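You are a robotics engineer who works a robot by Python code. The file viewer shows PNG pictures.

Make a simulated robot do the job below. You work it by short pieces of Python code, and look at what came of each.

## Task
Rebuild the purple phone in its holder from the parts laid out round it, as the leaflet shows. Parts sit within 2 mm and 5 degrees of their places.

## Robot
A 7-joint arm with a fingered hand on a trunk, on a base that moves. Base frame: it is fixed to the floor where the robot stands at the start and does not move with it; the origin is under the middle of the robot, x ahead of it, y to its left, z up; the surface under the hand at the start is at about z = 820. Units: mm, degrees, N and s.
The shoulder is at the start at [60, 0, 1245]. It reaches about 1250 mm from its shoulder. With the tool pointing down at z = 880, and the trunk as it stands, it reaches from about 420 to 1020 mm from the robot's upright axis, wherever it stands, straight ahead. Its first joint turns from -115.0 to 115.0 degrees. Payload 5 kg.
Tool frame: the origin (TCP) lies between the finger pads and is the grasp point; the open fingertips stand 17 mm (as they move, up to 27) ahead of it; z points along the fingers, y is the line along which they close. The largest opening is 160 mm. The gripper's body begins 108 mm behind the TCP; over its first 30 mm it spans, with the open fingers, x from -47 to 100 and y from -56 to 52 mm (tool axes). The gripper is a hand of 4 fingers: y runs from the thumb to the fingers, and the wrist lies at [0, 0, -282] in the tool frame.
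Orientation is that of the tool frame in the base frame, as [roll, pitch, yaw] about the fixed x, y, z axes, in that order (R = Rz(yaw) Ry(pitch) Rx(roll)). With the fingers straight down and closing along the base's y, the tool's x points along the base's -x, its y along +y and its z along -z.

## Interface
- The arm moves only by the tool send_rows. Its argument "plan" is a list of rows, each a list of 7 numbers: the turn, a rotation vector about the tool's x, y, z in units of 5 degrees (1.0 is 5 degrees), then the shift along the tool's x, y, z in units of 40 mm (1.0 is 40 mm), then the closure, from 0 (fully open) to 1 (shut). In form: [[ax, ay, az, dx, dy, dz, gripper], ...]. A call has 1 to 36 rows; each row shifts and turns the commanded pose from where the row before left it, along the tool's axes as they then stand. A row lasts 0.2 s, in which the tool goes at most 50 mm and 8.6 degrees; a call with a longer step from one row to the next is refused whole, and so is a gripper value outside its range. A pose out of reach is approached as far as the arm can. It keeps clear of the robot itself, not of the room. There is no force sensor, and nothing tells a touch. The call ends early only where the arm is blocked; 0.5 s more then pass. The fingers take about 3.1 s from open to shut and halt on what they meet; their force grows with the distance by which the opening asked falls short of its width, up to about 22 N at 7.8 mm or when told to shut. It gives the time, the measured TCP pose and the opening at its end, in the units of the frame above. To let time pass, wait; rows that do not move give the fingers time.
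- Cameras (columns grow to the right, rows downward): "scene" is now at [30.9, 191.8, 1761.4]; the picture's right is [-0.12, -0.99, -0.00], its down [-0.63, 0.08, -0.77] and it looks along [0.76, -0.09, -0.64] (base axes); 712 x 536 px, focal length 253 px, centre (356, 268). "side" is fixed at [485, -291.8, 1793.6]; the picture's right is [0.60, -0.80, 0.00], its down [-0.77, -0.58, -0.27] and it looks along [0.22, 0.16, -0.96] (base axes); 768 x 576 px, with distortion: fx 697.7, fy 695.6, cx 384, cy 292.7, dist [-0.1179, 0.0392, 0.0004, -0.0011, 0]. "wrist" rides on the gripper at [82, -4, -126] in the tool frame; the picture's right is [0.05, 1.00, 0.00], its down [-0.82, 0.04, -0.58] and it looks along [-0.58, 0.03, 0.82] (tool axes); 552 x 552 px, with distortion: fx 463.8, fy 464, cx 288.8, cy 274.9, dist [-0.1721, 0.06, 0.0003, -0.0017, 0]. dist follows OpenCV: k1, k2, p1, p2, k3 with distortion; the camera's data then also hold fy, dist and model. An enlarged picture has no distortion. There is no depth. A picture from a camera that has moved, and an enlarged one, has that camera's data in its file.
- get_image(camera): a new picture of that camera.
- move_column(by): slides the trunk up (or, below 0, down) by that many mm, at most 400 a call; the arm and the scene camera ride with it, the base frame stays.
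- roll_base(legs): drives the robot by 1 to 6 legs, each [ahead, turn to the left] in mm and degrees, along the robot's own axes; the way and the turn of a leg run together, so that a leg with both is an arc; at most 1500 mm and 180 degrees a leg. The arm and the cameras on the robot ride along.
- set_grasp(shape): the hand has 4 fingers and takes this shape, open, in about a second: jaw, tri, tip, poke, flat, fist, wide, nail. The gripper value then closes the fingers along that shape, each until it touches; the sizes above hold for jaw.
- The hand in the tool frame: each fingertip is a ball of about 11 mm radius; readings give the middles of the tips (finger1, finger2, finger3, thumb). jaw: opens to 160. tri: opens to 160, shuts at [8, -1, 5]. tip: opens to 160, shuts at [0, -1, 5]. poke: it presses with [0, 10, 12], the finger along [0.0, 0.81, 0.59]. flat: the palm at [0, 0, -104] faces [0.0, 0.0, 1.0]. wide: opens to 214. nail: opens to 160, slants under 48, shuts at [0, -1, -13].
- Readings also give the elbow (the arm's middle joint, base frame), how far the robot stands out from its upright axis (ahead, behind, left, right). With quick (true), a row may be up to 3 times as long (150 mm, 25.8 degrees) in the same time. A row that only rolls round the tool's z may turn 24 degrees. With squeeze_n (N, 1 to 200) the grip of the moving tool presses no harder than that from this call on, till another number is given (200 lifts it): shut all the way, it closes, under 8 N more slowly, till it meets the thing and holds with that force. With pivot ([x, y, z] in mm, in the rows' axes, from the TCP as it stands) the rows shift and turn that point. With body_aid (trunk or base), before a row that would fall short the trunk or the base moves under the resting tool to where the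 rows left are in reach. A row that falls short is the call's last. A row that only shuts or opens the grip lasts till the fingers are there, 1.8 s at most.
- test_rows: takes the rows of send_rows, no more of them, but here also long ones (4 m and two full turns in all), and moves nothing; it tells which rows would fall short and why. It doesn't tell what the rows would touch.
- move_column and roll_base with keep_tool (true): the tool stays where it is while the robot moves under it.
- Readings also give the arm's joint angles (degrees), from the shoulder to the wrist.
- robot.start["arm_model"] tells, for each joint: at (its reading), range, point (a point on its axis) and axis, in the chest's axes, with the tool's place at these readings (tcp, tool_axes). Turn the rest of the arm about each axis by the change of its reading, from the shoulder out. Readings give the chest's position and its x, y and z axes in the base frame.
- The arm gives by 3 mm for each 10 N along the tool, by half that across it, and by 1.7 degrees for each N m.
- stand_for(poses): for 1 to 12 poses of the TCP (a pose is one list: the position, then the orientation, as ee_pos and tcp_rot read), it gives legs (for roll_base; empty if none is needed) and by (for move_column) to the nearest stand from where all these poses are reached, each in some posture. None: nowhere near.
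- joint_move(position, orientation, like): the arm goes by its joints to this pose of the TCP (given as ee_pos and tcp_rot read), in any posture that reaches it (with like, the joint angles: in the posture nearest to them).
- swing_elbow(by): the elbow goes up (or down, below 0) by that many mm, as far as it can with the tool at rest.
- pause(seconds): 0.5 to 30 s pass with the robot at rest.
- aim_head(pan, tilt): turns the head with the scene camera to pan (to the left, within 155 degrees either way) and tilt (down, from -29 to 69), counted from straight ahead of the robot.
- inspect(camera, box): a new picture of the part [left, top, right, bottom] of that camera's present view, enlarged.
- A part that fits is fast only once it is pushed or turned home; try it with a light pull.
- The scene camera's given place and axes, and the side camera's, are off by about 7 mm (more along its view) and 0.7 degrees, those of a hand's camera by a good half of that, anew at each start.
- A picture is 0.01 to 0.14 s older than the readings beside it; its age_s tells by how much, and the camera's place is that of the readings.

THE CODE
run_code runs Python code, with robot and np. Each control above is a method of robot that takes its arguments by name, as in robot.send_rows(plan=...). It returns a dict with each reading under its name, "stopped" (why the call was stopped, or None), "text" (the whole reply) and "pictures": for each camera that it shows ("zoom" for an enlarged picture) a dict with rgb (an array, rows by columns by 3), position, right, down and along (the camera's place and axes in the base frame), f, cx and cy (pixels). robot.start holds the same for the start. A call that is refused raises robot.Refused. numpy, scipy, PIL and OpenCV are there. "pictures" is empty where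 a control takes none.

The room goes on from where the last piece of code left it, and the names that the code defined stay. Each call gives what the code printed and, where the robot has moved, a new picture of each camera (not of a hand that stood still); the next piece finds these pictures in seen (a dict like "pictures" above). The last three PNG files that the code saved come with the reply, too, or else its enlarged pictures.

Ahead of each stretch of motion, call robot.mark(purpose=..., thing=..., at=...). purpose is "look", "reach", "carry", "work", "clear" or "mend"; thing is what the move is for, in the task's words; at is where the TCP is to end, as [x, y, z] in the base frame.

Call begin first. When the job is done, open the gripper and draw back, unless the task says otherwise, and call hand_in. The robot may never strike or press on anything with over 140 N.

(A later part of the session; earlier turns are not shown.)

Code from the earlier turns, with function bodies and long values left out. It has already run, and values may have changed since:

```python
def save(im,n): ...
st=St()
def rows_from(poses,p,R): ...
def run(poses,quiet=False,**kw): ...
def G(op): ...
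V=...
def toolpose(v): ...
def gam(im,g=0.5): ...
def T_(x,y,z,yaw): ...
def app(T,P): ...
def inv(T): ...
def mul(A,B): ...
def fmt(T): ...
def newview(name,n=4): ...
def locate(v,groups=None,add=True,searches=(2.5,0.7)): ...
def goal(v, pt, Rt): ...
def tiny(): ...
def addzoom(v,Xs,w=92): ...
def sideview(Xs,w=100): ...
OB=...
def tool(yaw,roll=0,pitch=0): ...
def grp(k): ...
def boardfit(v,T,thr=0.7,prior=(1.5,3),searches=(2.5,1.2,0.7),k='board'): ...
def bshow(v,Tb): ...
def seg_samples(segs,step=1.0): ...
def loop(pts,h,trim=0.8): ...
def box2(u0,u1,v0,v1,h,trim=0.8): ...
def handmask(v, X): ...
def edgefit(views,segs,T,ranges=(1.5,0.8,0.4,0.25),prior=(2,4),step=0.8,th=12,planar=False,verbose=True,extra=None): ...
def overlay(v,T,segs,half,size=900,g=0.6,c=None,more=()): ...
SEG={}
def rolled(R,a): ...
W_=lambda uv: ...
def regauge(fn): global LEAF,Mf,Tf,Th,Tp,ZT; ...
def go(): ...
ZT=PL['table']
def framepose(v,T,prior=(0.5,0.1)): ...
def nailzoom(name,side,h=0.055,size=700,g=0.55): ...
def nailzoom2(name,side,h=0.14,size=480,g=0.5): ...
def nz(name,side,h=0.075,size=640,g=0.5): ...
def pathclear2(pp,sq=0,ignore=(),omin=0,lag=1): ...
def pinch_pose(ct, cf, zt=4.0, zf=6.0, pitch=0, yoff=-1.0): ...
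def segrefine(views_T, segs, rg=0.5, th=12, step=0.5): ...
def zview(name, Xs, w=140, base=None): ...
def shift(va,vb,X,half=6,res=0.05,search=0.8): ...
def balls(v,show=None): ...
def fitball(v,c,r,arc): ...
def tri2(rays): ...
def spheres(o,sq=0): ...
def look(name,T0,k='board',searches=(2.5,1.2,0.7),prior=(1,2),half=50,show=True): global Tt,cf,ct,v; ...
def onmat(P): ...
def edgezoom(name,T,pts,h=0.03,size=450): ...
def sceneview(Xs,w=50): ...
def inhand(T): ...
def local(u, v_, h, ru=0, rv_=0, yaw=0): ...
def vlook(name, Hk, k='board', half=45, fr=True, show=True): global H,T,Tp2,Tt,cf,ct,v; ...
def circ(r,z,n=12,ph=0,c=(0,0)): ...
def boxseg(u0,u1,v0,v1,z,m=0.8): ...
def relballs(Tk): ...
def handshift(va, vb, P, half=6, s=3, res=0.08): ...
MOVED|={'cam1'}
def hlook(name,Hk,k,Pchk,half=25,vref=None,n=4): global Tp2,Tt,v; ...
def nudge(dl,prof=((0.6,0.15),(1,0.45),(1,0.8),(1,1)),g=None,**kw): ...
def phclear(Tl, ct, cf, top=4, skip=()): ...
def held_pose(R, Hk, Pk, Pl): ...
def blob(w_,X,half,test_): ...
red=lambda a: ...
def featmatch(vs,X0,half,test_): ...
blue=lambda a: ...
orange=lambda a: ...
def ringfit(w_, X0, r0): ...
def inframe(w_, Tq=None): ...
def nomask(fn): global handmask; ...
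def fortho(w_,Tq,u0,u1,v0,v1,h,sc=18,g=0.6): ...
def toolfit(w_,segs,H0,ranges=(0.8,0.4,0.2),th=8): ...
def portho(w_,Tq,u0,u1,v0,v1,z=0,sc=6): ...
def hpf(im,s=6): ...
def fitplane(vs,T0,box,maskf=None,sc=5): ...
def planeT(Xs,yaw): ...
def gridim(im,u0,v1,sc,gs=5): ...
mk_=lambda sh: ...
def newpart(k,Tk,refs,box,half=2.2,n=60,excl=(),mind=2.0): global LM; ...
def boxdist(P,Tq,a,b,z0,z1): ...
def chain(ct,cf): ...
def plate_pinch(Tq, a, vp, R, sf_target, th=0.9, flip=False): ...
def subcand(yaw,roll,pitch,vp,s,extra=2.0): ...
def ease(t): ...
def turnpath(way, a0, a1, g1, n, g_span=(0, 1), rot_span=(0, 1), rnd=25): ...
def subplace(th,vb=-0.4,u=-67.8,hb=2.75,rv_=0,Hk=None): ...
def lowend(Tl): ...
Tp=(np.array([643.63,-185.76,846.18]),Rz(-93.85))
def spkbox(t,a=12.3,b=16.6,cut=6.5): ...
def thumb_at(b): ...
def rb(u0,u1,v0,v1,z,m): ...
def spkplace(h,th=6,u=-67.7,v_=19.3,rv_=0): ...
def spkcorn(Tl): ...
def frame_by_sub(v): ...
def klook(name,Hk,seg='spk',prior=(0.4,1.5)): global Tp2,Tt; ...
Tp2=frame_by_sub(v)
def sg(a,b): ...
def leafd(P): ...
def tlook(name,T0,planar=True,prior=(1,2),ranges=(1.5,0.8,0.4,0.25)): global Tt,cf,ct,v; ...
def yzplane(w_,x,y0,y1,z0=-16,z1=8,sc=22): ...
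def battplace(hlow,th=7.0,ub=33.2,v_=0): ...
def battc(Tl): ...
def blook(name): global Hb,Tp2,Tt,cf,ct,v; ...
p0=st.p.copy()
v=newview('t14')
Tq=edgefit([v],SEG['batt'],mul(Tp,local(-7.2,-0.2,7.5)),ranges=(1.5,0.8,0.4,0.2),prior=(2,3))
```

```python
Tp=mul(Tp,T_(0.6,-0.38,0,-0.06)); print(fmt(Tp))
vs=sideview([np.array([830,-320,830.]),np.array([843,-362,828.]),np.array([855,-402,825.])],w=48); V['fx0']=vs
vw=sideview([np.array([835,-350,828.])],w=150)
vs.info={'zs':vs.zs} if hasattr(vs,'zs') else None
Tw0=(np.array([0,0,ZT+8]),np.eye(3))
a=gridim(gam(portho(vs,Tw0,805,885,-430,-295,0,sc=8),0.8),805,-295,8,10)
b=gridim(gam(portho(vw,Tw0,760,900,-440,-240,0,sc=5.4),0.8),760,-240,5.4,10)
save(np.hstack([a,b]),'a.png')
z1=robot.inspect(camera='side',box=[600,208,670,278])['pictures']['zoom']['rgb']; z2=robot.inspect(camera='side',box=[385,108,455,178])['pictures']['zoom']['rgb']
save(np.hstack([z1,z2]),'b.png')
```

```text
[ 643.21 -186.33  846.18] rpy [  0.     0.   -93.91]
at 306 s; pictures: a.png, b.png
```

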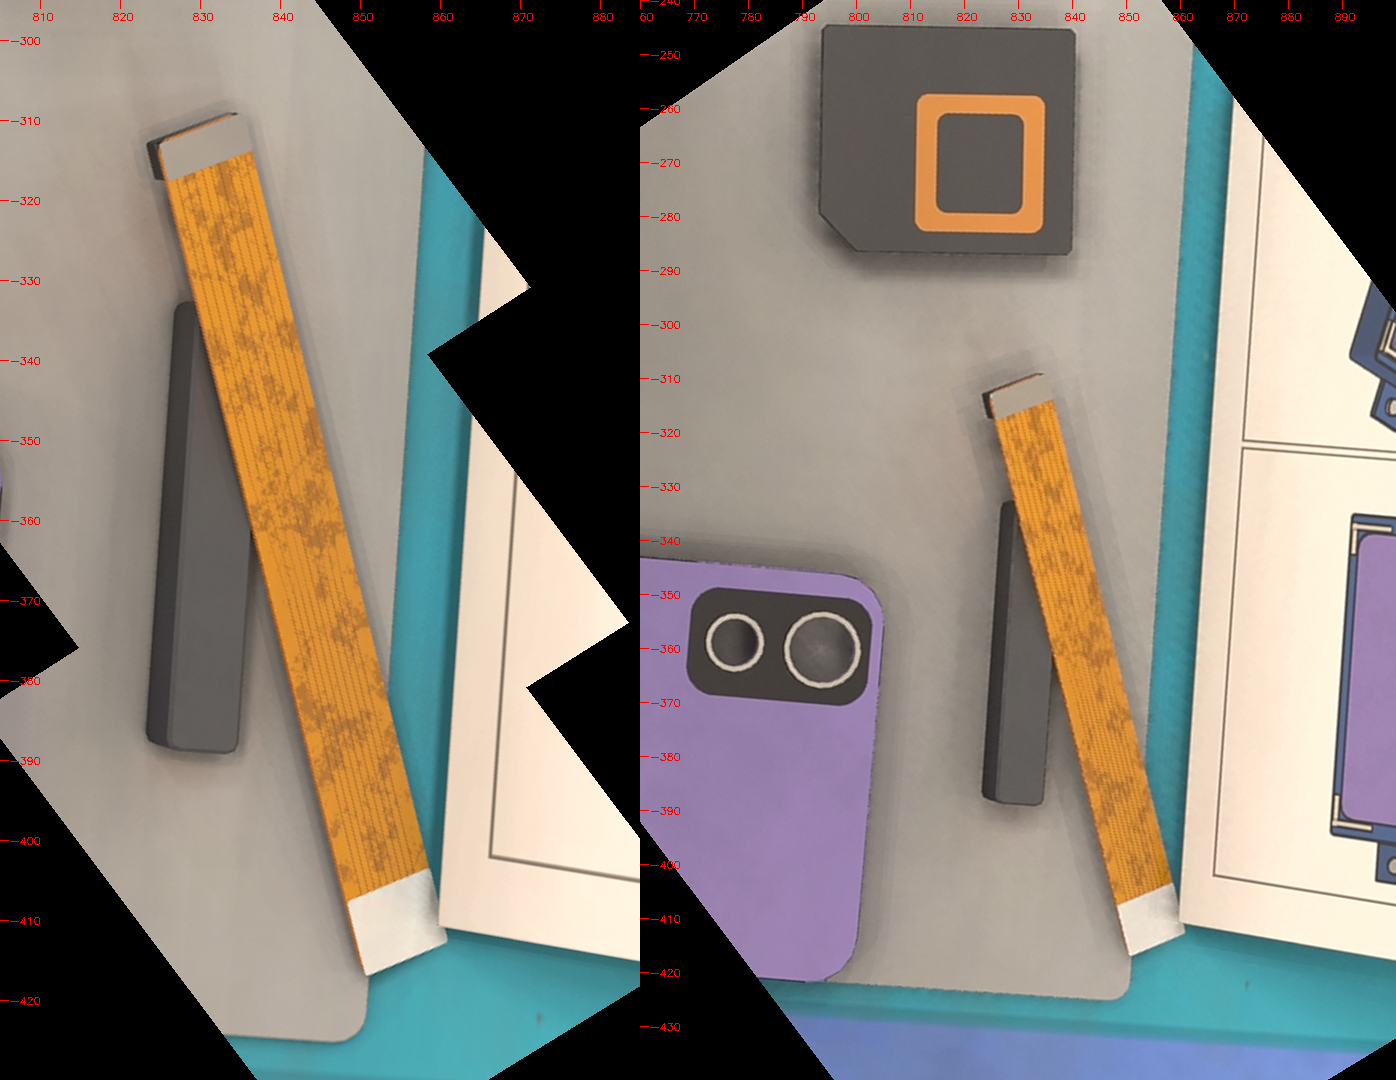

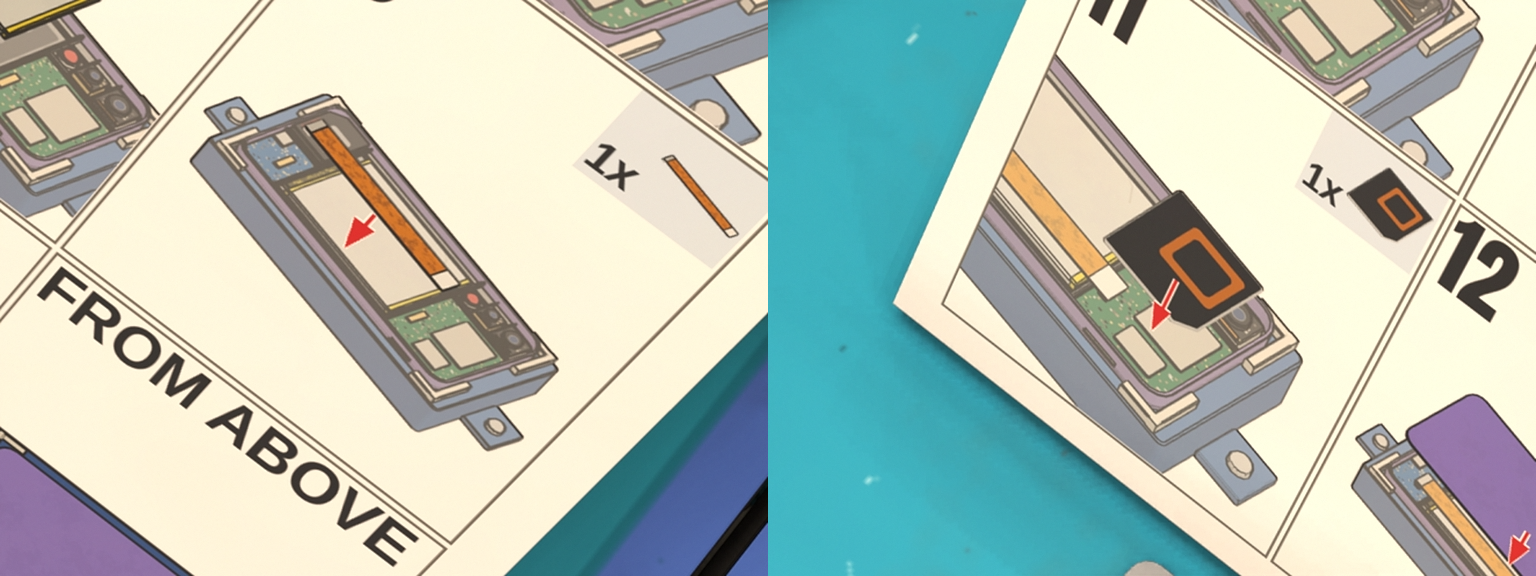

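```python
Tw0=(np.array([0,0,ZT+8]),np.eye(3))
ims=[gridim(gam(portho(V[n],Tw0,805,885,-430,-295,0,sc=7),0.7),805,-295,7,10) for n in ('k4','k7','k2')]
save(np.hstack(ims),'a.png')
c0=np.array([831,-315,ZT+12.])
ims=[overlay(V[n],(c0,np.eye(3)),[],12,size=600,g=0.5) for n in ('k4','k2','fx0')]
save(np.hstack(ims),'b.png')
```

```text
at 306 s; pictures: a.png, b.png
```

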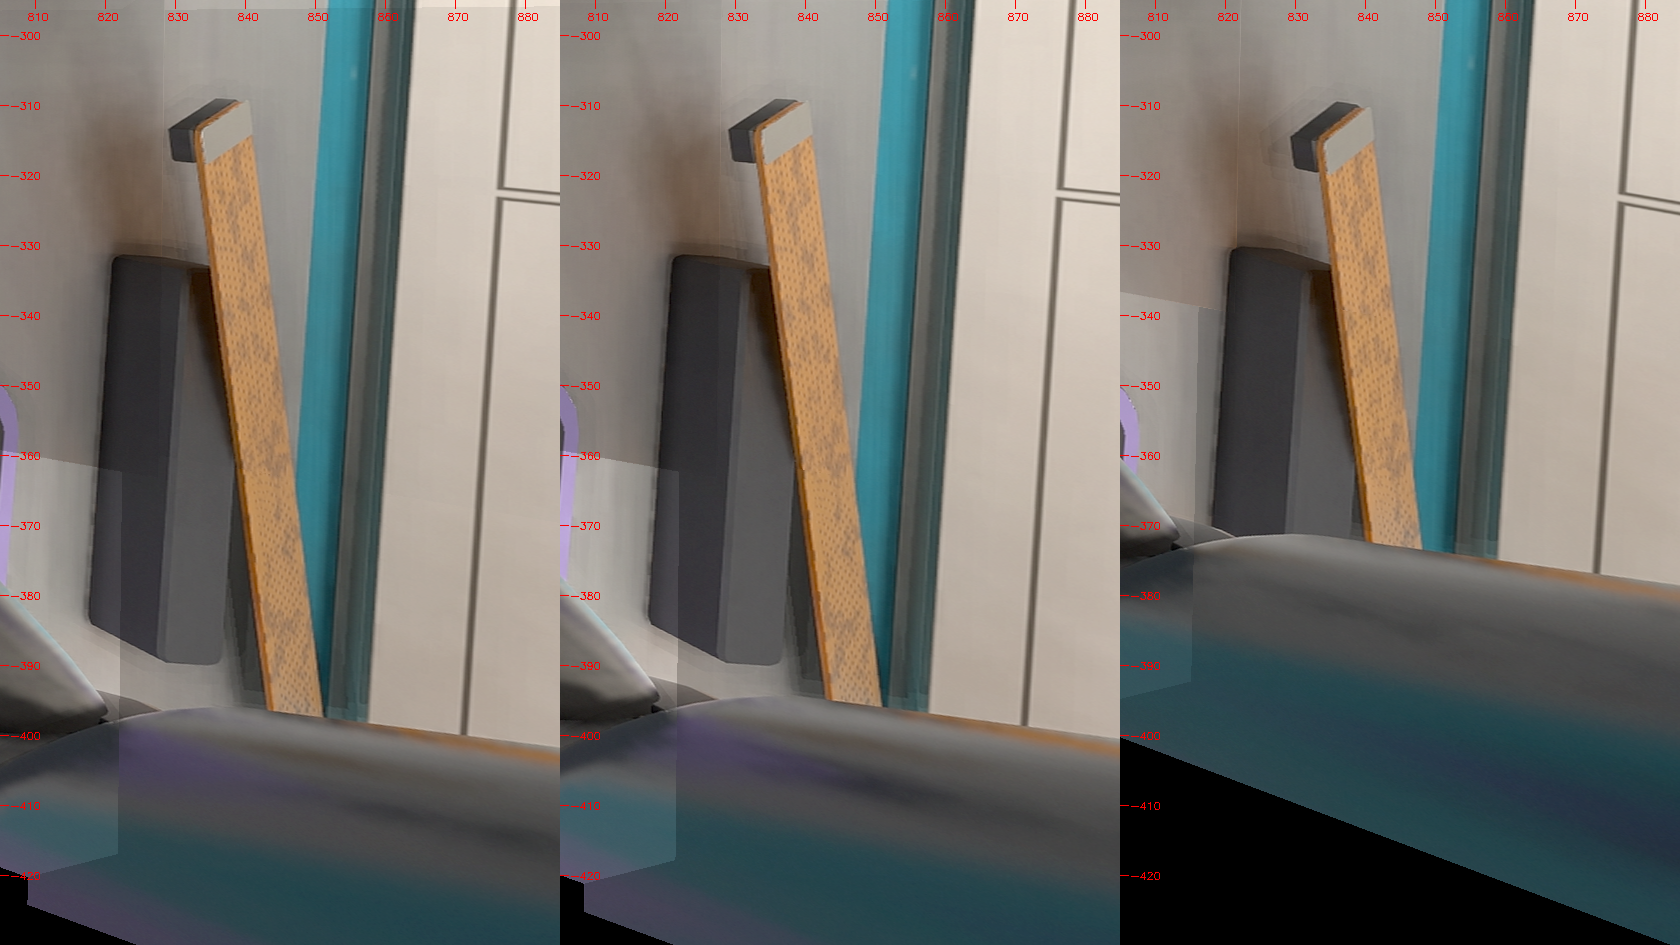

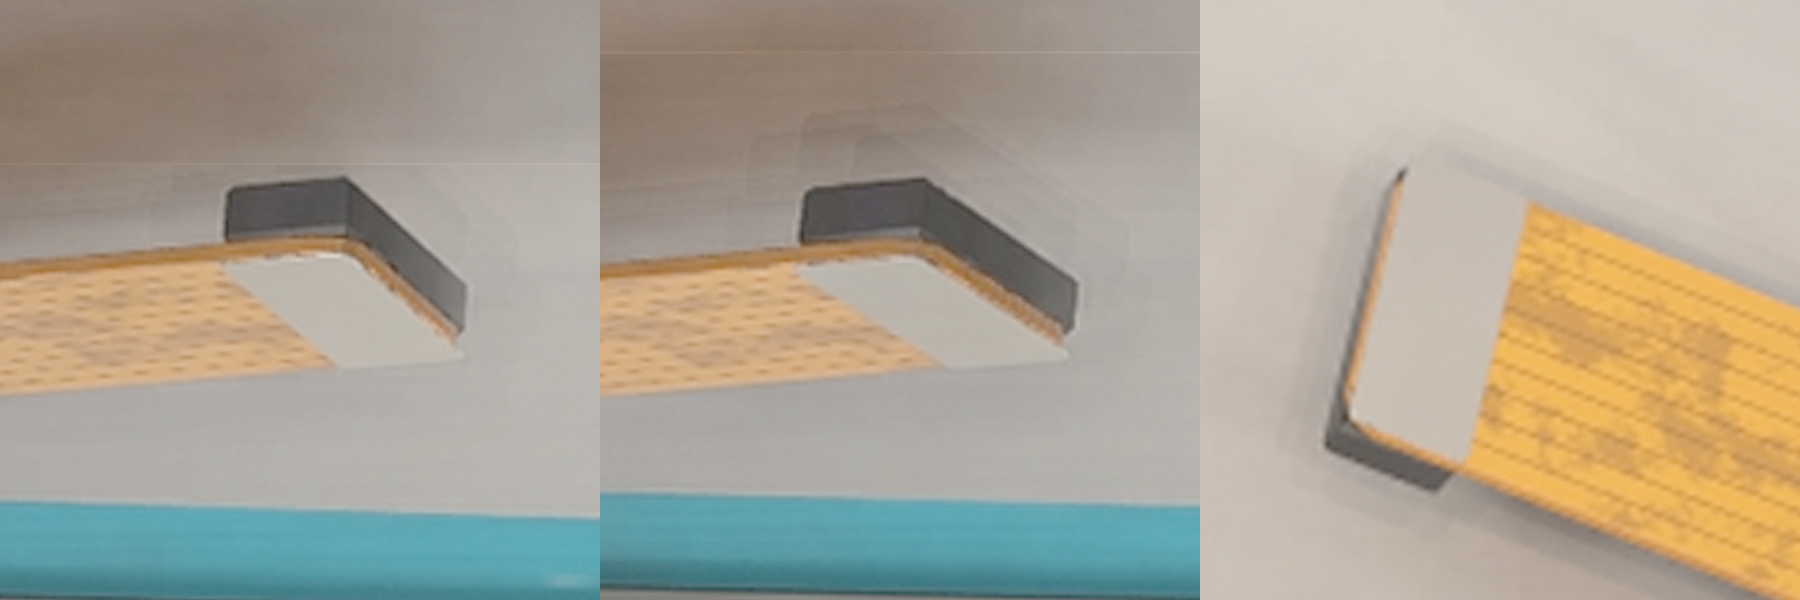

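```python
def oray(w_,x,y,z=8):
    P=np.array([x,y,ZT+z]); d=P-w_.C; return (w_.C,d/np.linalg.norm(d))
def tri_(rs):
    A=np.zeros((3,3));b=np.zeros(3)
    for c,d in rs:
        M=np.eye(3)-np.outer(d,d);A+=M;b+=M@c
    return np.linalg.solve(A,b)
A_=tri_([oray(V['fx0'],826.2,-317.4),oray(V['k4'],834.2,-318.6)]); B_=tri_([oray(V['fx0'],836.5,-313.9),oray(V['k4'],841.0,-314.3)])
print(A_-[0,0,ZT],B_-[0,0,ZT],np.linalg.norm(A_-B_))
c_,d_=oray(V['fx0'],858.7,-403.6); W_1=c_+d_*((ZT+1.2-c_[2])/d_[2]); print(W_1-[0,0,ZT])
ev=(B_-A_)/np.linalg.norm(B_-A_); eu=W_1-B_; eu-=ev*(eu@ev); Lw=np.linalg.norm(eu); eu/=Lw; print(Lw)
Rf=np.c_[eu,ev,np.cross(eu,ev)]
# flex frame: origin at the middle of the grey/orange border, u toward the white end
Tf=((A_+B_)/2,Rf); print(fmt(Tf))
def fseg(w=6.3,Lw=92.5,Le=102,g=4.7):
    return [sg([0,-w+1,0],[0,w-1,0]),sg([1,-w,0],[Lw-1,-w,0]),sg([1,w,0],[Lw-1,w,0]),sg([Lw,-w+1,0],[Lw,w-1,0]),sg([Le,-w+1,0],[Le,w-1,0])]
for w in (6.1,6.2,6.3):
    Tq=edgefit([V['fx0'],V['k4'],V['k2']],fseg(w,Lw)[:3],Tf,ranges=(1.2,0.8,0.4,0.25),prior=(2,4)); print(w,fmt(Tq))
Tf=Tq
ims=[gridim(gam(portho(w_,Tf,-10,108,-10,10,0,sc=14),0.7),-10,10,14,5) for w_ in (V['fx0'],V['k4'],V['k2'])]
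save(np.vstack(ims),'a.png')
```

```text
[ 823.45562259 -317.28333247   15.68453325] [ 834.98416774 -313.78974839   12.141684  ] 12.556443117660324
[ 861.34482513 -404.43302372    1.2       ]
95.00801108780881
[ 829.22 -315.54  834.2 ] rpy [-16.49   6.26 -74.99]
  edgefit n [180, 229, 158] inl [78, 215, 147] sd [0.04 0.04 0.03 0.04 0.06 0.04]
6.1 [ 829.45 -315.58  833.99] rpy [-15.6    5.87 -74.58]
  edgefit n [193, 232, 161] inl [181, 218, 146] sd [0.03 0.03 0.03 0.03 0.05 0.03]
6.2 [ 829.3  -315.6   834.11] rpy [-15.8    6.35 -73.9 ]
  edgefit n [224, 232, 161] inl [151, 220, 151] sd [0.03 0.03 0.03 0.03 0.05 0.03]
6.3 [ 829.22 -315.61  834.16] rpy [-16.14   6.34 -73.9 ]
at 306 s; pictures: a.png
```

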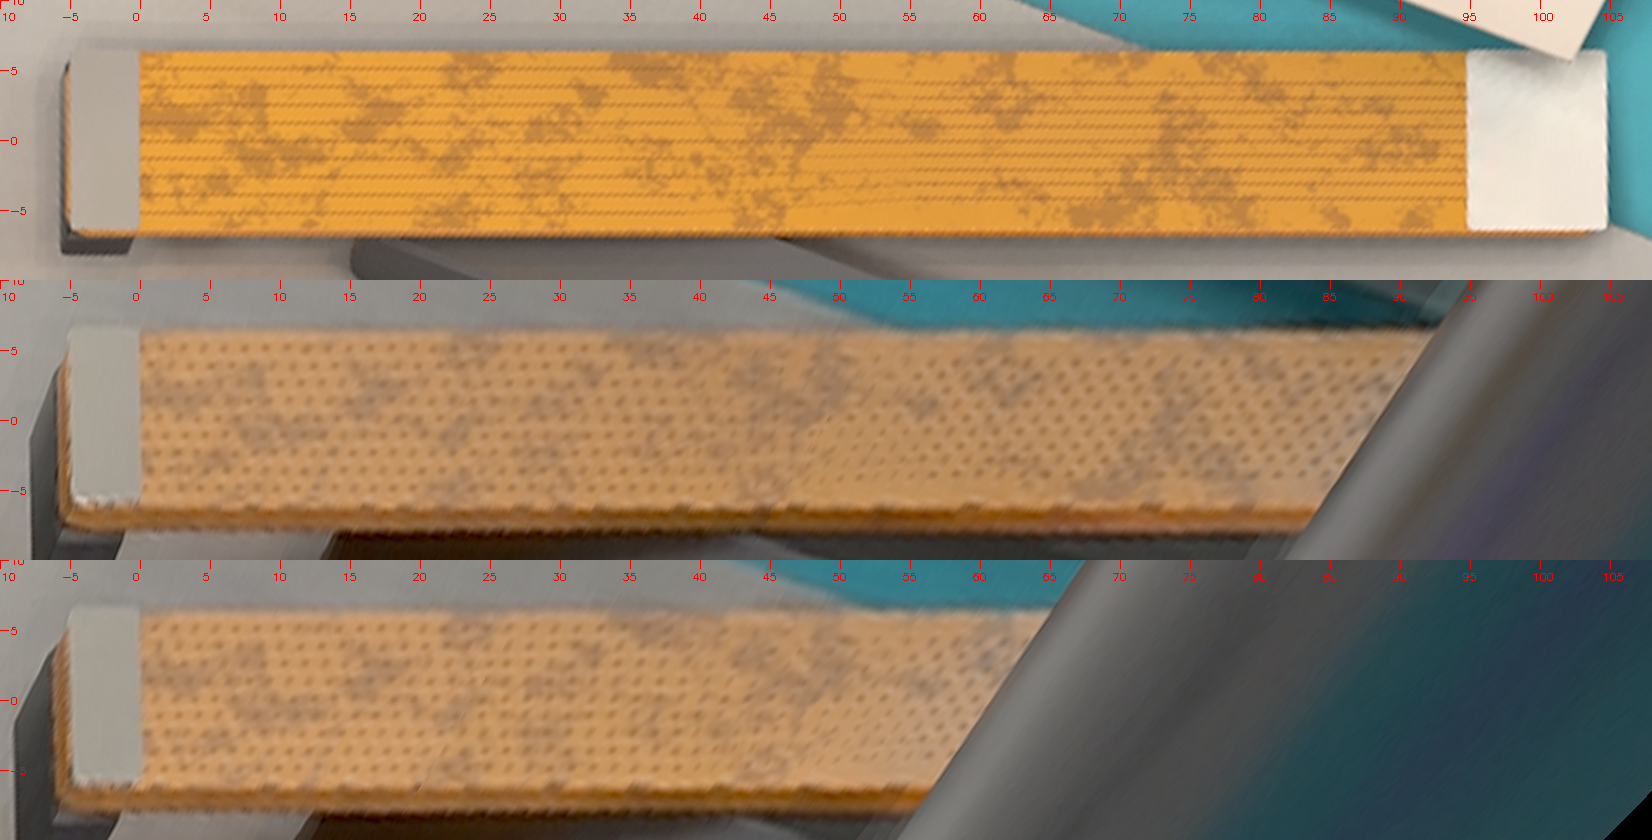

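```python
print(st.last['text'])
print([ (j['range'],j['at']) for j in robot.start['arm_model']['joints']] if 'joints' in robot.start['arm_model'] else robot.start['arm_model'])
SEG['flex']=[sg([0,-5.3,0],[0,5.3,0]),sg([1,-6.25,0],[94,-6.25,0]),sg([1,6.25,0],[94,6.25,0]),sg([94.9,-5.3,0],[94.9,5.3,0]),sg([104.8,-5.3,0],[104.8,5.3,0]),sg([95.5,6.3,0],[104,6.3,0]),sg([95.5,-6.3,0],[104,-6.3,0])]
for yaw in (100,110,116):
    Rq=tool(yaw,8,0); pt=np.array([848.9,-308.4,ZT+14.5])-Rq@np.array([0,-48.3,4.3])
    pp=turnpath([st.p+[0,0,25],pt+[0,0,25],pt],(86.2,0,-7),(yaw,8,0),G(72),n=20)
    print(yaw,np.round(pt),robot.test_rows(plan=rows_from(pp,st.p,st.R))['text'][:400])
```

```text
t: 306.0
ee_pos: [643.6, -179.2, 858.8]
tcp_rot: [179.8, 7.2, -94.0]
opening: 51.6
shape: nail
fingertips: [[30.1, 120.9, -10.3], [0.6, 35.6, -9.3], [-29.9, 120.8, -10.6], [0.5, -38.7, -11.2]]
joint angles: [48.8, 55.6, 36.9, 108.9, -45.6, 33.5, -160.0]
elbow: [363.3, -308.9, 1499.2]
joints allow a turn about the tool's z of: [360.0, -30.0]
trunk travel left (down, up): [-600.0, 390.0]
robot x, y, heading: [-0.7, -1.0, 0.2]
stands out: [740.0, 310.0, 350.0, 397.0]
chest position: [-0.5, 0.2, 1244.3]
chest axes: [[1.0, 0.0, -0.0001], [0.0, 1.0, 0.0001], [0.0001, -0.0001, 1.0]]
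head pan, tilt: [-6.9, 39.7]
{'at': [71.93, 33.87, 24.15, 97.14, -16.62, 52.53, -131.22], 'range': [[-112.0, 112.0], [-18.0, 155.0], [-147.0, 147.0], [2.0, 147.0], [-164.0, 164.0], [-115.0, 115.0], [-172.0, 172.0]], 'point': [[59.9, 0.2, -99.9], [59.9, 0.2, 0.1], [85.8, -79.1, 124.4], [173.2, -289.9, 392.6], [272.1, -392.9, 335.9], [459.3, -556.8, 145.4], [459.4, -556.8, 75.4]], 'axis': [[0.0, -0.0002, -1.0], [0.9507, 0.3102, 0.0], [0.1728, -0.5298, 0.8304], [0.7622, 0.6059, 0.2279], [0.5976, -0.523, -0.6077], [0.6591, 0.7521, 0.0008], [0.0011, 0.0002, -1.0]], 'slides': [False, False, False, False, False, False, False], 'tcp': [459.6, -556.7, -136.3], 'tool_axes': [[-1.0, 0.0001, -0.0011], [0.0001, 1.0, 0.0002], [0.0011, 0.0002, -1.0]]}
100 [ 802. -317.  846.] would fall short: row 17, 18, 19 (row 17: joint 7 at its end (1 is at the shoulder); short by 11.0 mm and 1.0 degrees; another posture of the arm reaches the last pose; with body_aid the robot looks for a place from which the rows are in reach)
fingertips at the last pose, as now bent (base frame): [[691.0, -367.0, 874.0], [768.0, -323.0, 860.0], [680.0, -308.0, 874.0], [841.0, -310.0, 852.0]]
110 [ 805. -325.  846.] would fall short: row 14, 15, 16, 17, 18, 19 (row 14: joint 7 at its end (1 is at the shoulder); short by 16.0 mm and 2.0 degrees; another posture of the arm reaches the last pose; with body_aid the robot looks for a place from which the rows are in reach)
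fingertips at the last pose, as now bent (base frame): [[703.0, -393.0, 874.0], [772.0, -337.0, 860.0], [683.0, -337.0, 874.0], [842.0, -311.0,
116 [ 806. -329.  846.] would fall short: row 13, 14, 15, 16, 17, 18, 19 (row 13: joint 7 at its end (1 is at the shoulder); short by 19.0 mm and 2.0 degrees; another posture of the arm reaches the last pose; with body_aid the robot looks for a place from which the rows are in reach)
fingertips at the last pose, as now bent (base frame): [[713.0, -408.0, 874.0], [775.0, -344.0, 860.0], [686.0, -354.0, 874.0], [842.0, -31
at 306 s; pictures: scene, wrist, side
```

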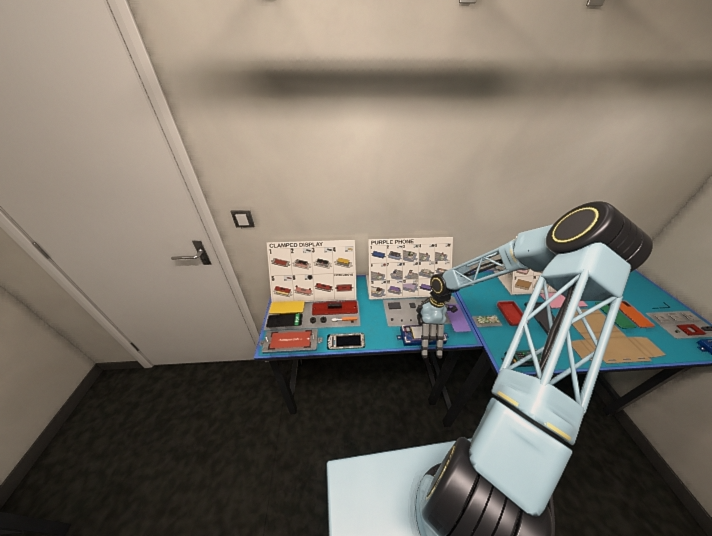

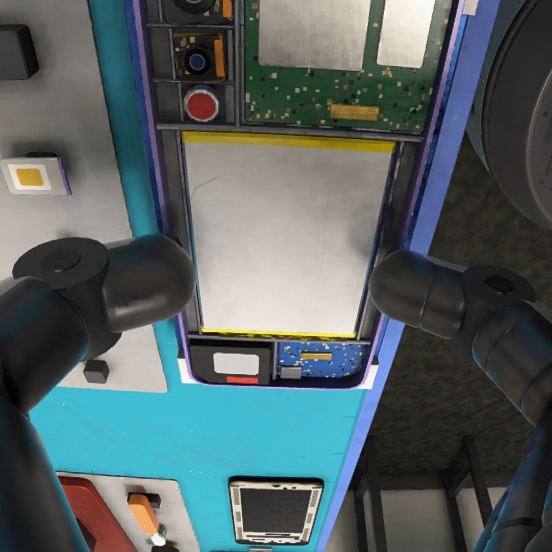

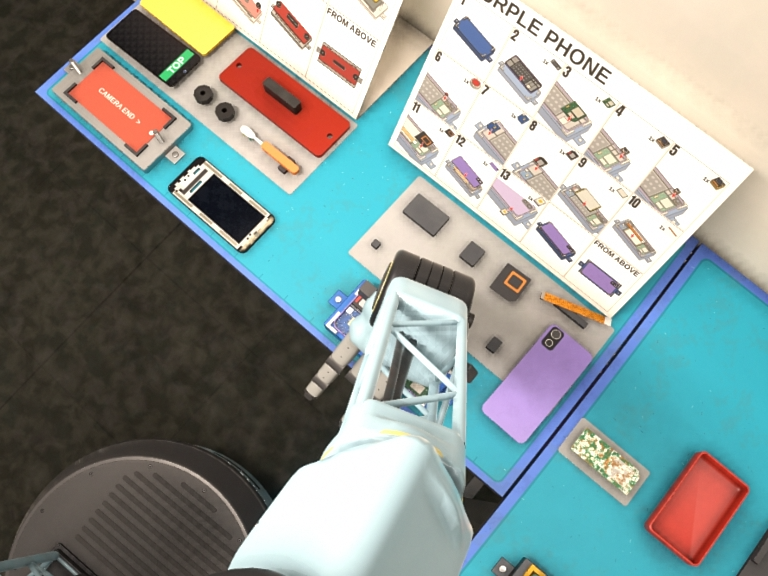

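```python
OB.pop('batt'); OB['stBatt']=(T_(830,-108.5,0,-93.9),27,19,9.9)
OB['flex']=(T_(843,-363.5,0,-73.9),55,6.5,16)
AF=(-250,8,0); RF=tool(*AF); cth=np.array([0,-48.3,4.3])
b0=np.array([849.2,-308.3,ZT+14.7])
pt=b0-RF@cth; hov=pt+[0,0,14]
pp=turnpath([st.p+[2,-2,28],[760,-290,887],hov+[-4,0,14],hov],(86.2,0,-7),AF,G(73),n=35,g_span=(0.2,0.6),rot_span=(0.04,0.92))
rows=np.array(rows_from(pp,st.p,st.R)); print('max turn',np.linalg.norm(rows[:,:3],axis=1).max()*5,'max step',np.linalg.norm(rows[:,3:6],axis=1).max()*40)
def sph_open(o):
    s=np.clip((o-48)/24,0,1)
    return [('f',[0,o/2+11,-11.3+17.3*s],11),('t',[0,-o/2-12.3,-13.7+18*s],12.6),('fk',[0,o/2+31-14*s,-19],12),('tk',[0,-o/2-33+14*s,-19],14.4),('tm',[0,-o/2-50+14*s,-56],17),('sp',[30,124.5,-15],11),('sp',[-30,124.5,-15],11),('cam',[100,0,-110],20)]
def clr(pp,ignore=()):
    res=[]
    for i,(q,Rq,g) in enumerate(pp):
        for nm,c,r_ in sph_open(160*(1-g)):
            P=q+Rq@np.array(c,float)
            if -425<P[1]<20: res.append((round(leafd(P)-1.1-r_,1),nm,'leaf',i))
            res.append((round(P[2]-ZT-1.4-r_,1),nm,'mat',i))
            for k,(Tq,a,b,h) in OB.items():
                if k in ignore: continue
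                res.append((round(boxdist(P,(np.r_[Tq[0][:2],ZT+h],Tq[1]),a,b,-h,0)-r_,1),nm,k,i))
    res.sort(); seen_=set(); out=[]
    for x in res:
        if x[1:3] not in seen_: seen_.add(x[1:3]); out.append(x)
    return out[:6]
print(clr(pp))
print([np.round(q[0]).tolist() for q in pp[::3]])
pq=pp[::2]+[pp[-1]]
pq+=[(np.array([815,-318,835.]),tool(-243,8,0),G(73)),(np.array([720,-220,885.]),tool(-258,4,0),G(73)),(np.array([632,-122,870.]),tool(-274,0,0),G(73)),(np.array([632,-122,855.]),tool(-274,-4,0),G(73))]
print(robot.test_rows(plan=rows_from(pq,st.p,st.R))['text'][:300]); tiny()
```

```text
max turn 12.40592276272071 max step 10.5778631528474
[(np.float64(1.5), 'f', 'frame', 0), (np.float64(2.2), 't', 'frame', 0), (np.float64(6.2), 'f', 'brk', 0), (np.float64(6.9), 't', 'brk', 0), (np.float64(7.2), 't', 'flex', 34), (10.8, 'tm', 'leaf', 34)]
[[644.0, -180.0, 860.0], [644.0, -180.0, 868.0], [649.0, -185.0, 883.0], [665.0, -200.0, 887.0], [685.0, -219.0, 887.0], [708.0, -240.0, 887.0], [731.0, -262.0, 887.0], [753.0, -283.0, 886.0], [774.0, -301.0, 883.0], [791.0, -316.0, 877.0], [802.0, -324.0, 869.0], [805.0, -324.0, 861.0]]
every row is in reach
fingertips at the last pose, as now bent (base frame): [[508.0, -144.0, 858.0], [595.0, -120.0, 862.0], [512.0, -84.0, 858.0], [670.0, -125.0, 869.0]]
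at 306 s; pictures: scene, wrist, side, t.png
```

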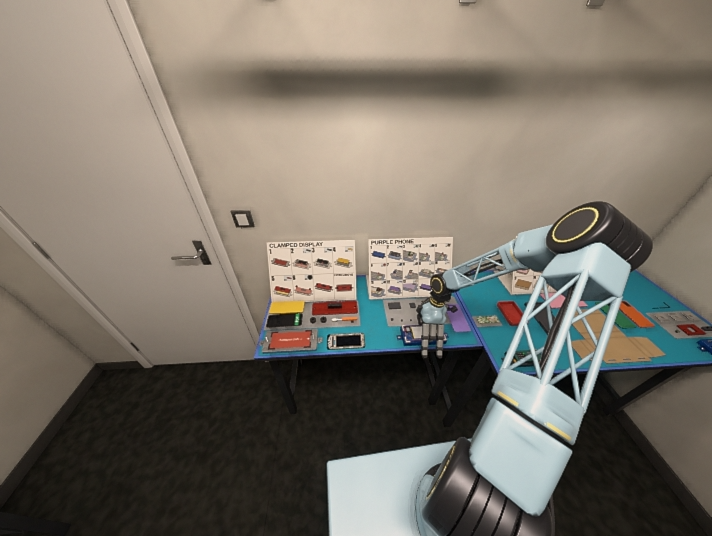

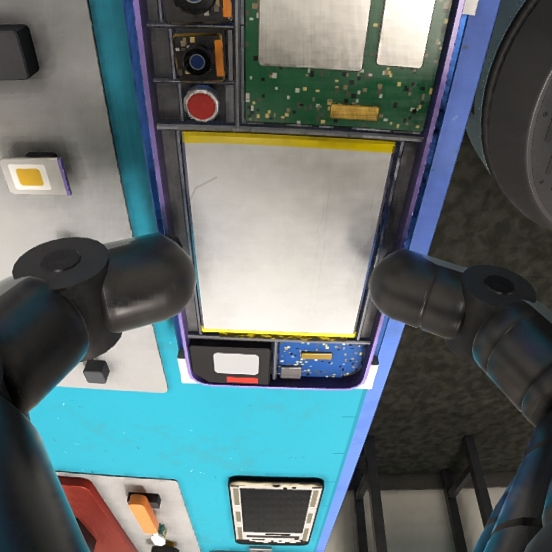

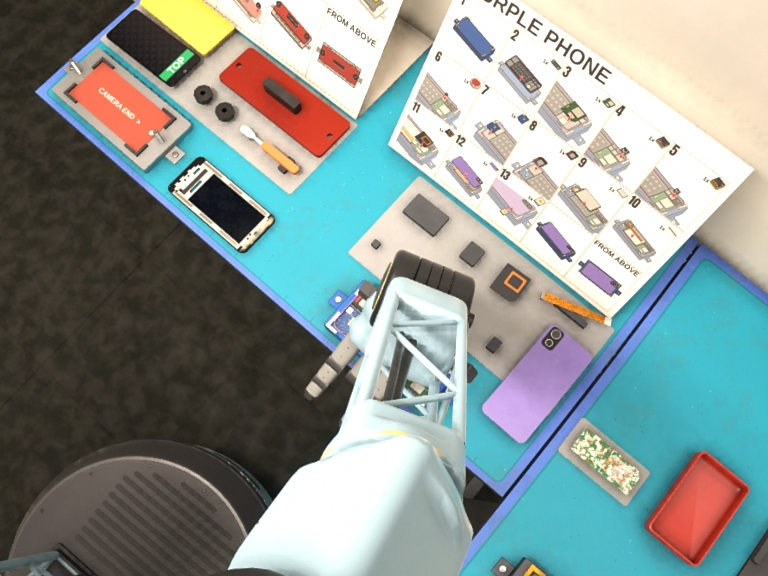

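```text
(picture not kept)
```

```python
AF=(-254,7,0); RF=tool(*AF)
pt=b0-RF@cth; hov=pt+[0,0,12]
pp=turnpath([st.p+[2,-2,28],[760,-285,887],hov+[-4,0,14],hov],(86.2,0,-7),AF,G(73),n=35,g_span=(0.2,0.6),rot_span=(0.05,0.92))
print(clr(pp), clr([(pt,RF,G(73))]))
robot.mark(purpose='reach',thing='flex cable',at=[float(x) for x in np.round(pt,1)])
r=run(pp,quiet=True,quick=True)
print(st.last['ee_pos'],st.last['tcp_rot'],st.last['opening'],st.last['fingertips'],st.last['joint angles'])
v=newview('f1'); locate(v); Tt=toolpose(v); addzoom(v,[app(Tf,[u_,0,0]) for u_ in (0,30,65,100)])
Tf1=edgefit([v,V['fx0']],SEG['flex'],Tf,ranges=(0.8,0.4,0.25),prior=(1,2)); print(fmt(Tf1))
print('thumb',np.round(app(Tt,st.last['fingertips'][3])-[0,0,ZT],1))
save(overlay(v,Tf1,SEG['flex'],70,c=app(Tf,[40,0,0])),'a.png')
```

```text
[(np.float64(1.5), 'f', 'frame', 0), (np.float64(2.2), 't', 'frame', 0), (np.float64(6.0), 't', 'flex', 34), (np.float64(6.2), 'f', 'brk', 0), (np.float64(6.9), 't', 'brk', 0), (10.2, 'tm', 'leaf', 34)] [(np.float64(0.6), 't', 'mat', 0), (np.float64(2.7), 't', 'flex', 0), (np.float64(3.8), 'f', 'back', 0), (4.1, 'tm', 'leaf', 0), (4.7, 't', 'leaf', 0), (6.5, 'tk', 'leaf', 0)]
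[803.1, -320.8, 858.1] [173.0, 0.1, -74.0] 71.4 [[29.7, 125.1, -14.7], [0.5, 47.2, 5.8], [-29.9, 125.7, -14.8], [0.2, -48.9, 3.1]] [-1.8, 74.7, -47.8, 68.1, 48.5, 62.9, 116.6]
  n=42 good=35 med=0.063 sd [0.02 0.02 0.04 0.01 0.01 0.  ]
  f1 tool [ 803.05 -321.32  858.34] | -meas [-0.05 -0.52  0.24] [-0.06  0.02 -0.07] | -cmd [-0.57  0.05  1.2 ] [ 0.04  0.05 -0.07]
  edgefit n [168, 289] inl [83, 218] sd [0.02 0.03 0.07 0.08 0.15 0.03]
[ 828.89 -315.68  834.67] rpy [-13.31   6.62 -73.77]
thumb [ 849.4 -308.3   29. ]
at 313 s; pictures: scene, wrist, side, a.png
```

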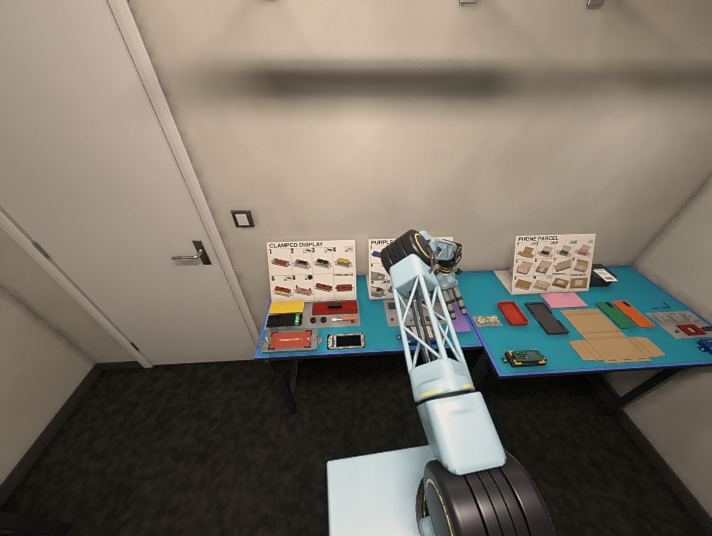

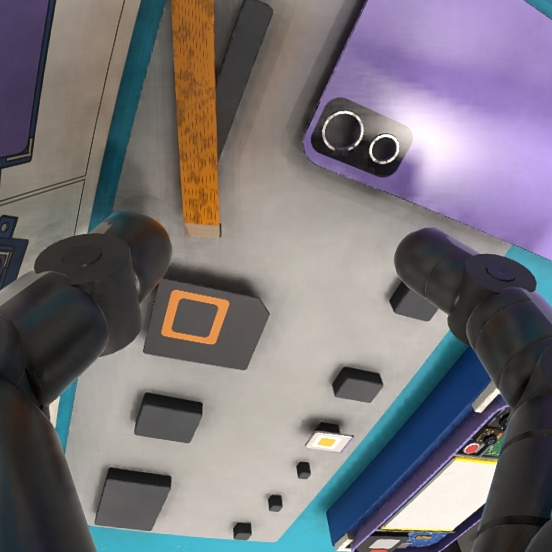

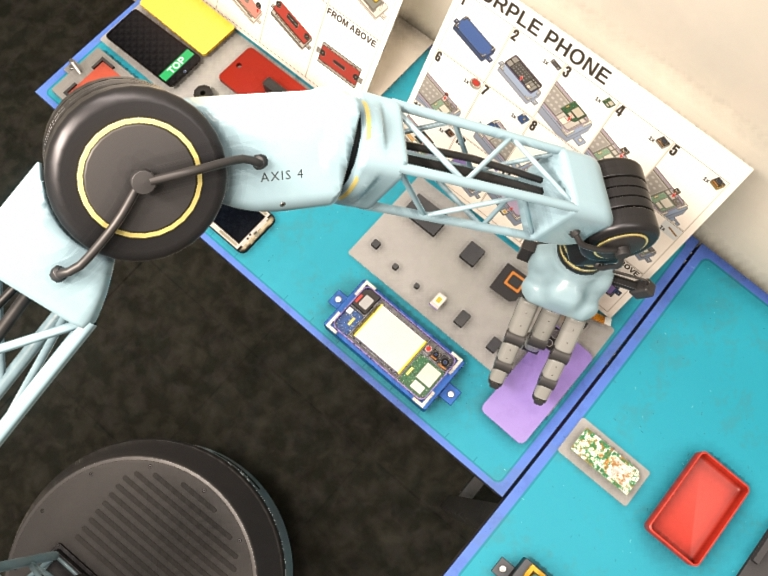

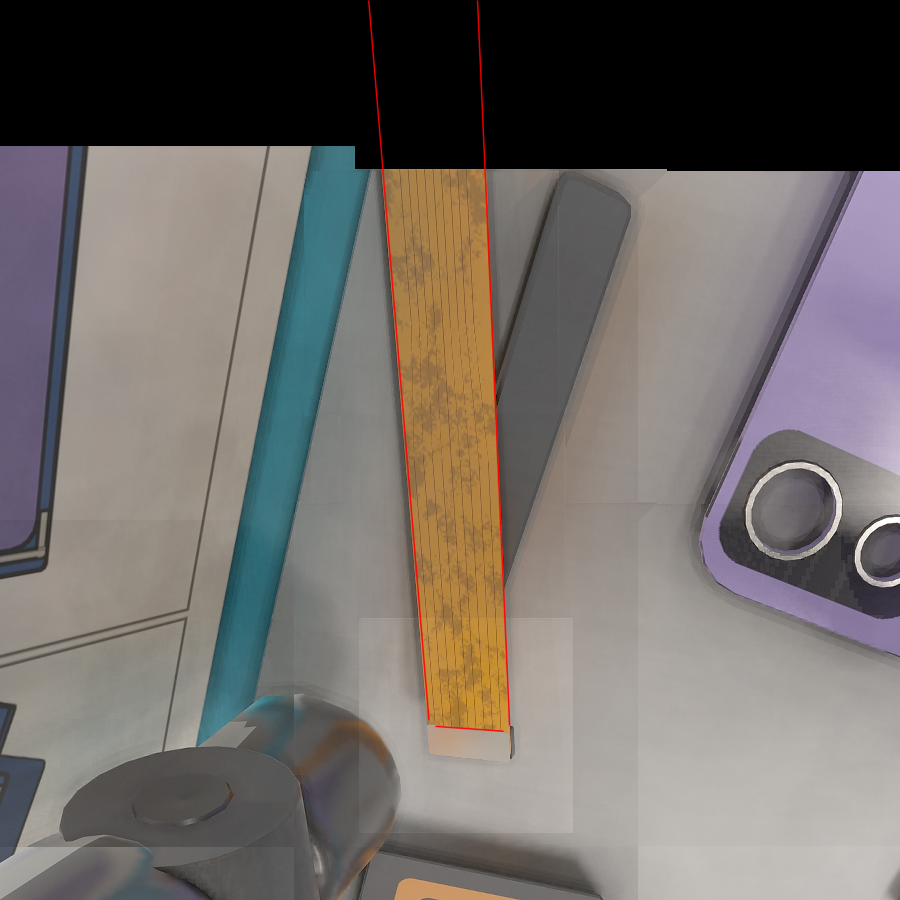

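```python
Tf=edgefit([V['f1'],V['fx0'],V['k4'],V['k2']],SEG['flex'],Tf,ranges=(0.5,0.3,0.2),prior=(1,2)); print(fmt(Tf))
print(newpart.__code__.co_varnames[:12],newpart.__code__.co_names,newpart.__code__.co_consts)
newpart('flex',Tf,[V['f1']],(2.5,62,-3.8,3.8),half=2.2,n=40,mind=2.0)
print(len(grp('flex')), fmt(boardfit(V['f1'],Tf,k='flex',thr=0.6,prior=(1,3))))
MOVED.add('flex') if isinstance(MOVED,set) else MOVED.append('flex')
save(gridim(gam(portho(V['f1'],Tf,-10,70,-10,10,0,sc=20),0.7),-10,10,20,5),'a.png')
```

```text
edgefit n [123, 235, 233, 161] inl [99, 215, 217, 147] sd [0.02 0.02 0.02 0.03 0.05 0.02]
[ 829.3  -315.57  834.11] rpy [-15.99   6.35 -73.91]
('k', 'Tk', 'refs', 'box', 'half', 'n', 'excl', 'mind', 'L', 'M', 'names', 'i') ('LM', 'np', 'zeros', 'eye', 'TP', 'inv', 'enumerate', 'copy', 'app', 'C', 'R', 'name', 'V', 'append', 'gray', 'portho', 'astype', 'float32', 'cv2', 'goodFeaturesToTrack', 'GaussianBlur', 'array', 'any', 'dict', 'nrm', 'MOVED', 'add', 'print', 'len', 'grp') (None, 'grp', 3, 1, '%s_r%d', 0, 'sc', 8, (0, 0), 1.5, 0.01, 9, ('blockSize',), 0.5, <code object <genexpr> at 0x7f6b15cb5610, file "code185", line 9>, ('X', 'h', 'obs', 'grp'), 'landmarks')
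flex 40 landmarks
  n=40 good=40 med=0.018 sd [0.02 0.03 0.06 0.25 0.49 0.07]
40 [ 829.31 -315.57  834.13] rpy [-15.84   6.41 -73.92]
at 313 s; pictures: a.png
```

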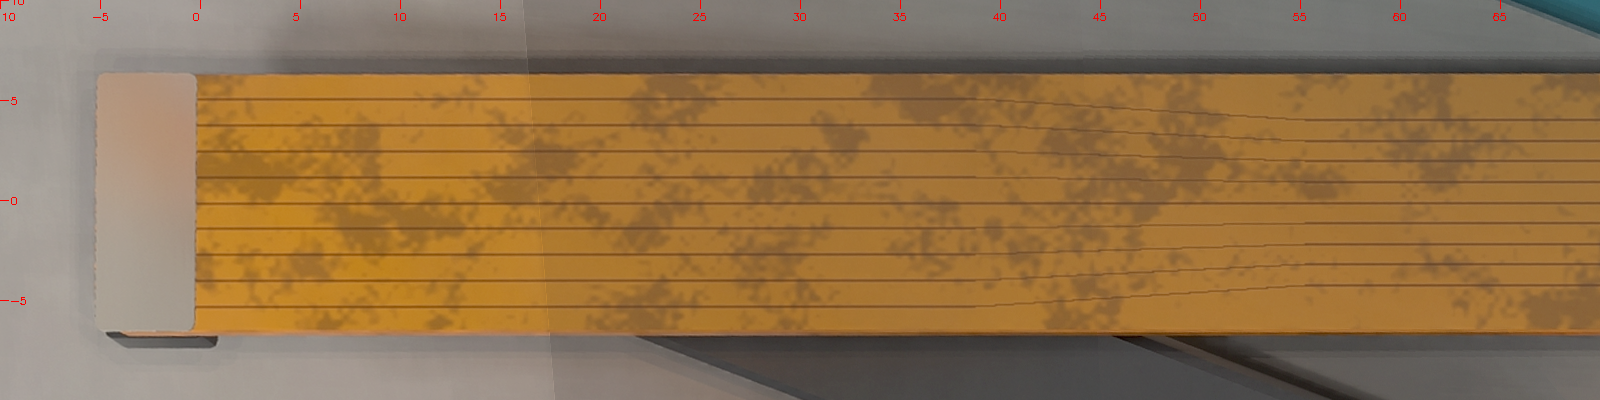

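```python
robot.mark(purpose='mend',thing='flex cable',at=[float(x) for x in np.round(np.array([830,-313.5,ZT+15])-RF@cth,1)])
cth2=np.array([0,-48.6,3.8])
bs=[[849.2,-308.3,24],[849.2,-308.3,18],[848.8,-308.4,15.4],[846.5,-309.0,15.0],[843.3,-309.7,15.0],[839.8,-310.7,15.0],[836.2,-311.7,15.0],[833,-312.6,15.0],[830.8,-313.3,15.0],[830,-313.5,15.0]]
pp=[(goal(V['f1'],np.array(b)+[0,0,ZT]-RF@cth2,RF)[0],st.R,st.g) for b in bs]
r=run(pp,quiet=True)
print(st.last['ee_pos'],st.last['tcp_rot'],st.last['opening'],st.last['fingertips'])
v=newview('f2'); locate(v); Tt=toolpose(v)
print('thumb',np.round(app(Tt,cth2)-[0,0,ZT],1))
Tw0=(np.array([0,0,ZT+10.5]),np.eye(3))
save(gridim(gam(portho(v,Tw0,790,880,-400,-285,0,sc=9),0.7),790,-285,9,10),'a.png')
```

```text
[786.0, -326.6, 845.0] [173.4, 0.1, -74.0] 72.5 [[29.7, 125.1, -14.7], [0.5, 47.2, 5.8], [-29.9, 125.7, -14.8], [-0.5, -49.9, 4.4]]
  n=35 good=24 med=0.083 sd [0.02 0.03 0.05 0.02 0.03 0.01]
  f2 tool [ 784.91 -326.13  845.9 ] | -meas [-1.09  0.47  0.9 ] [ 0.13  0.2  -0.1 ] | -cmd [0.26 0.58 2.11] [ 0.33 -0.16 -0.1 ]
thumb [ 830.9 -313.    16.1]
at 317 s; pictures: scene, wrist, side, a.png
```

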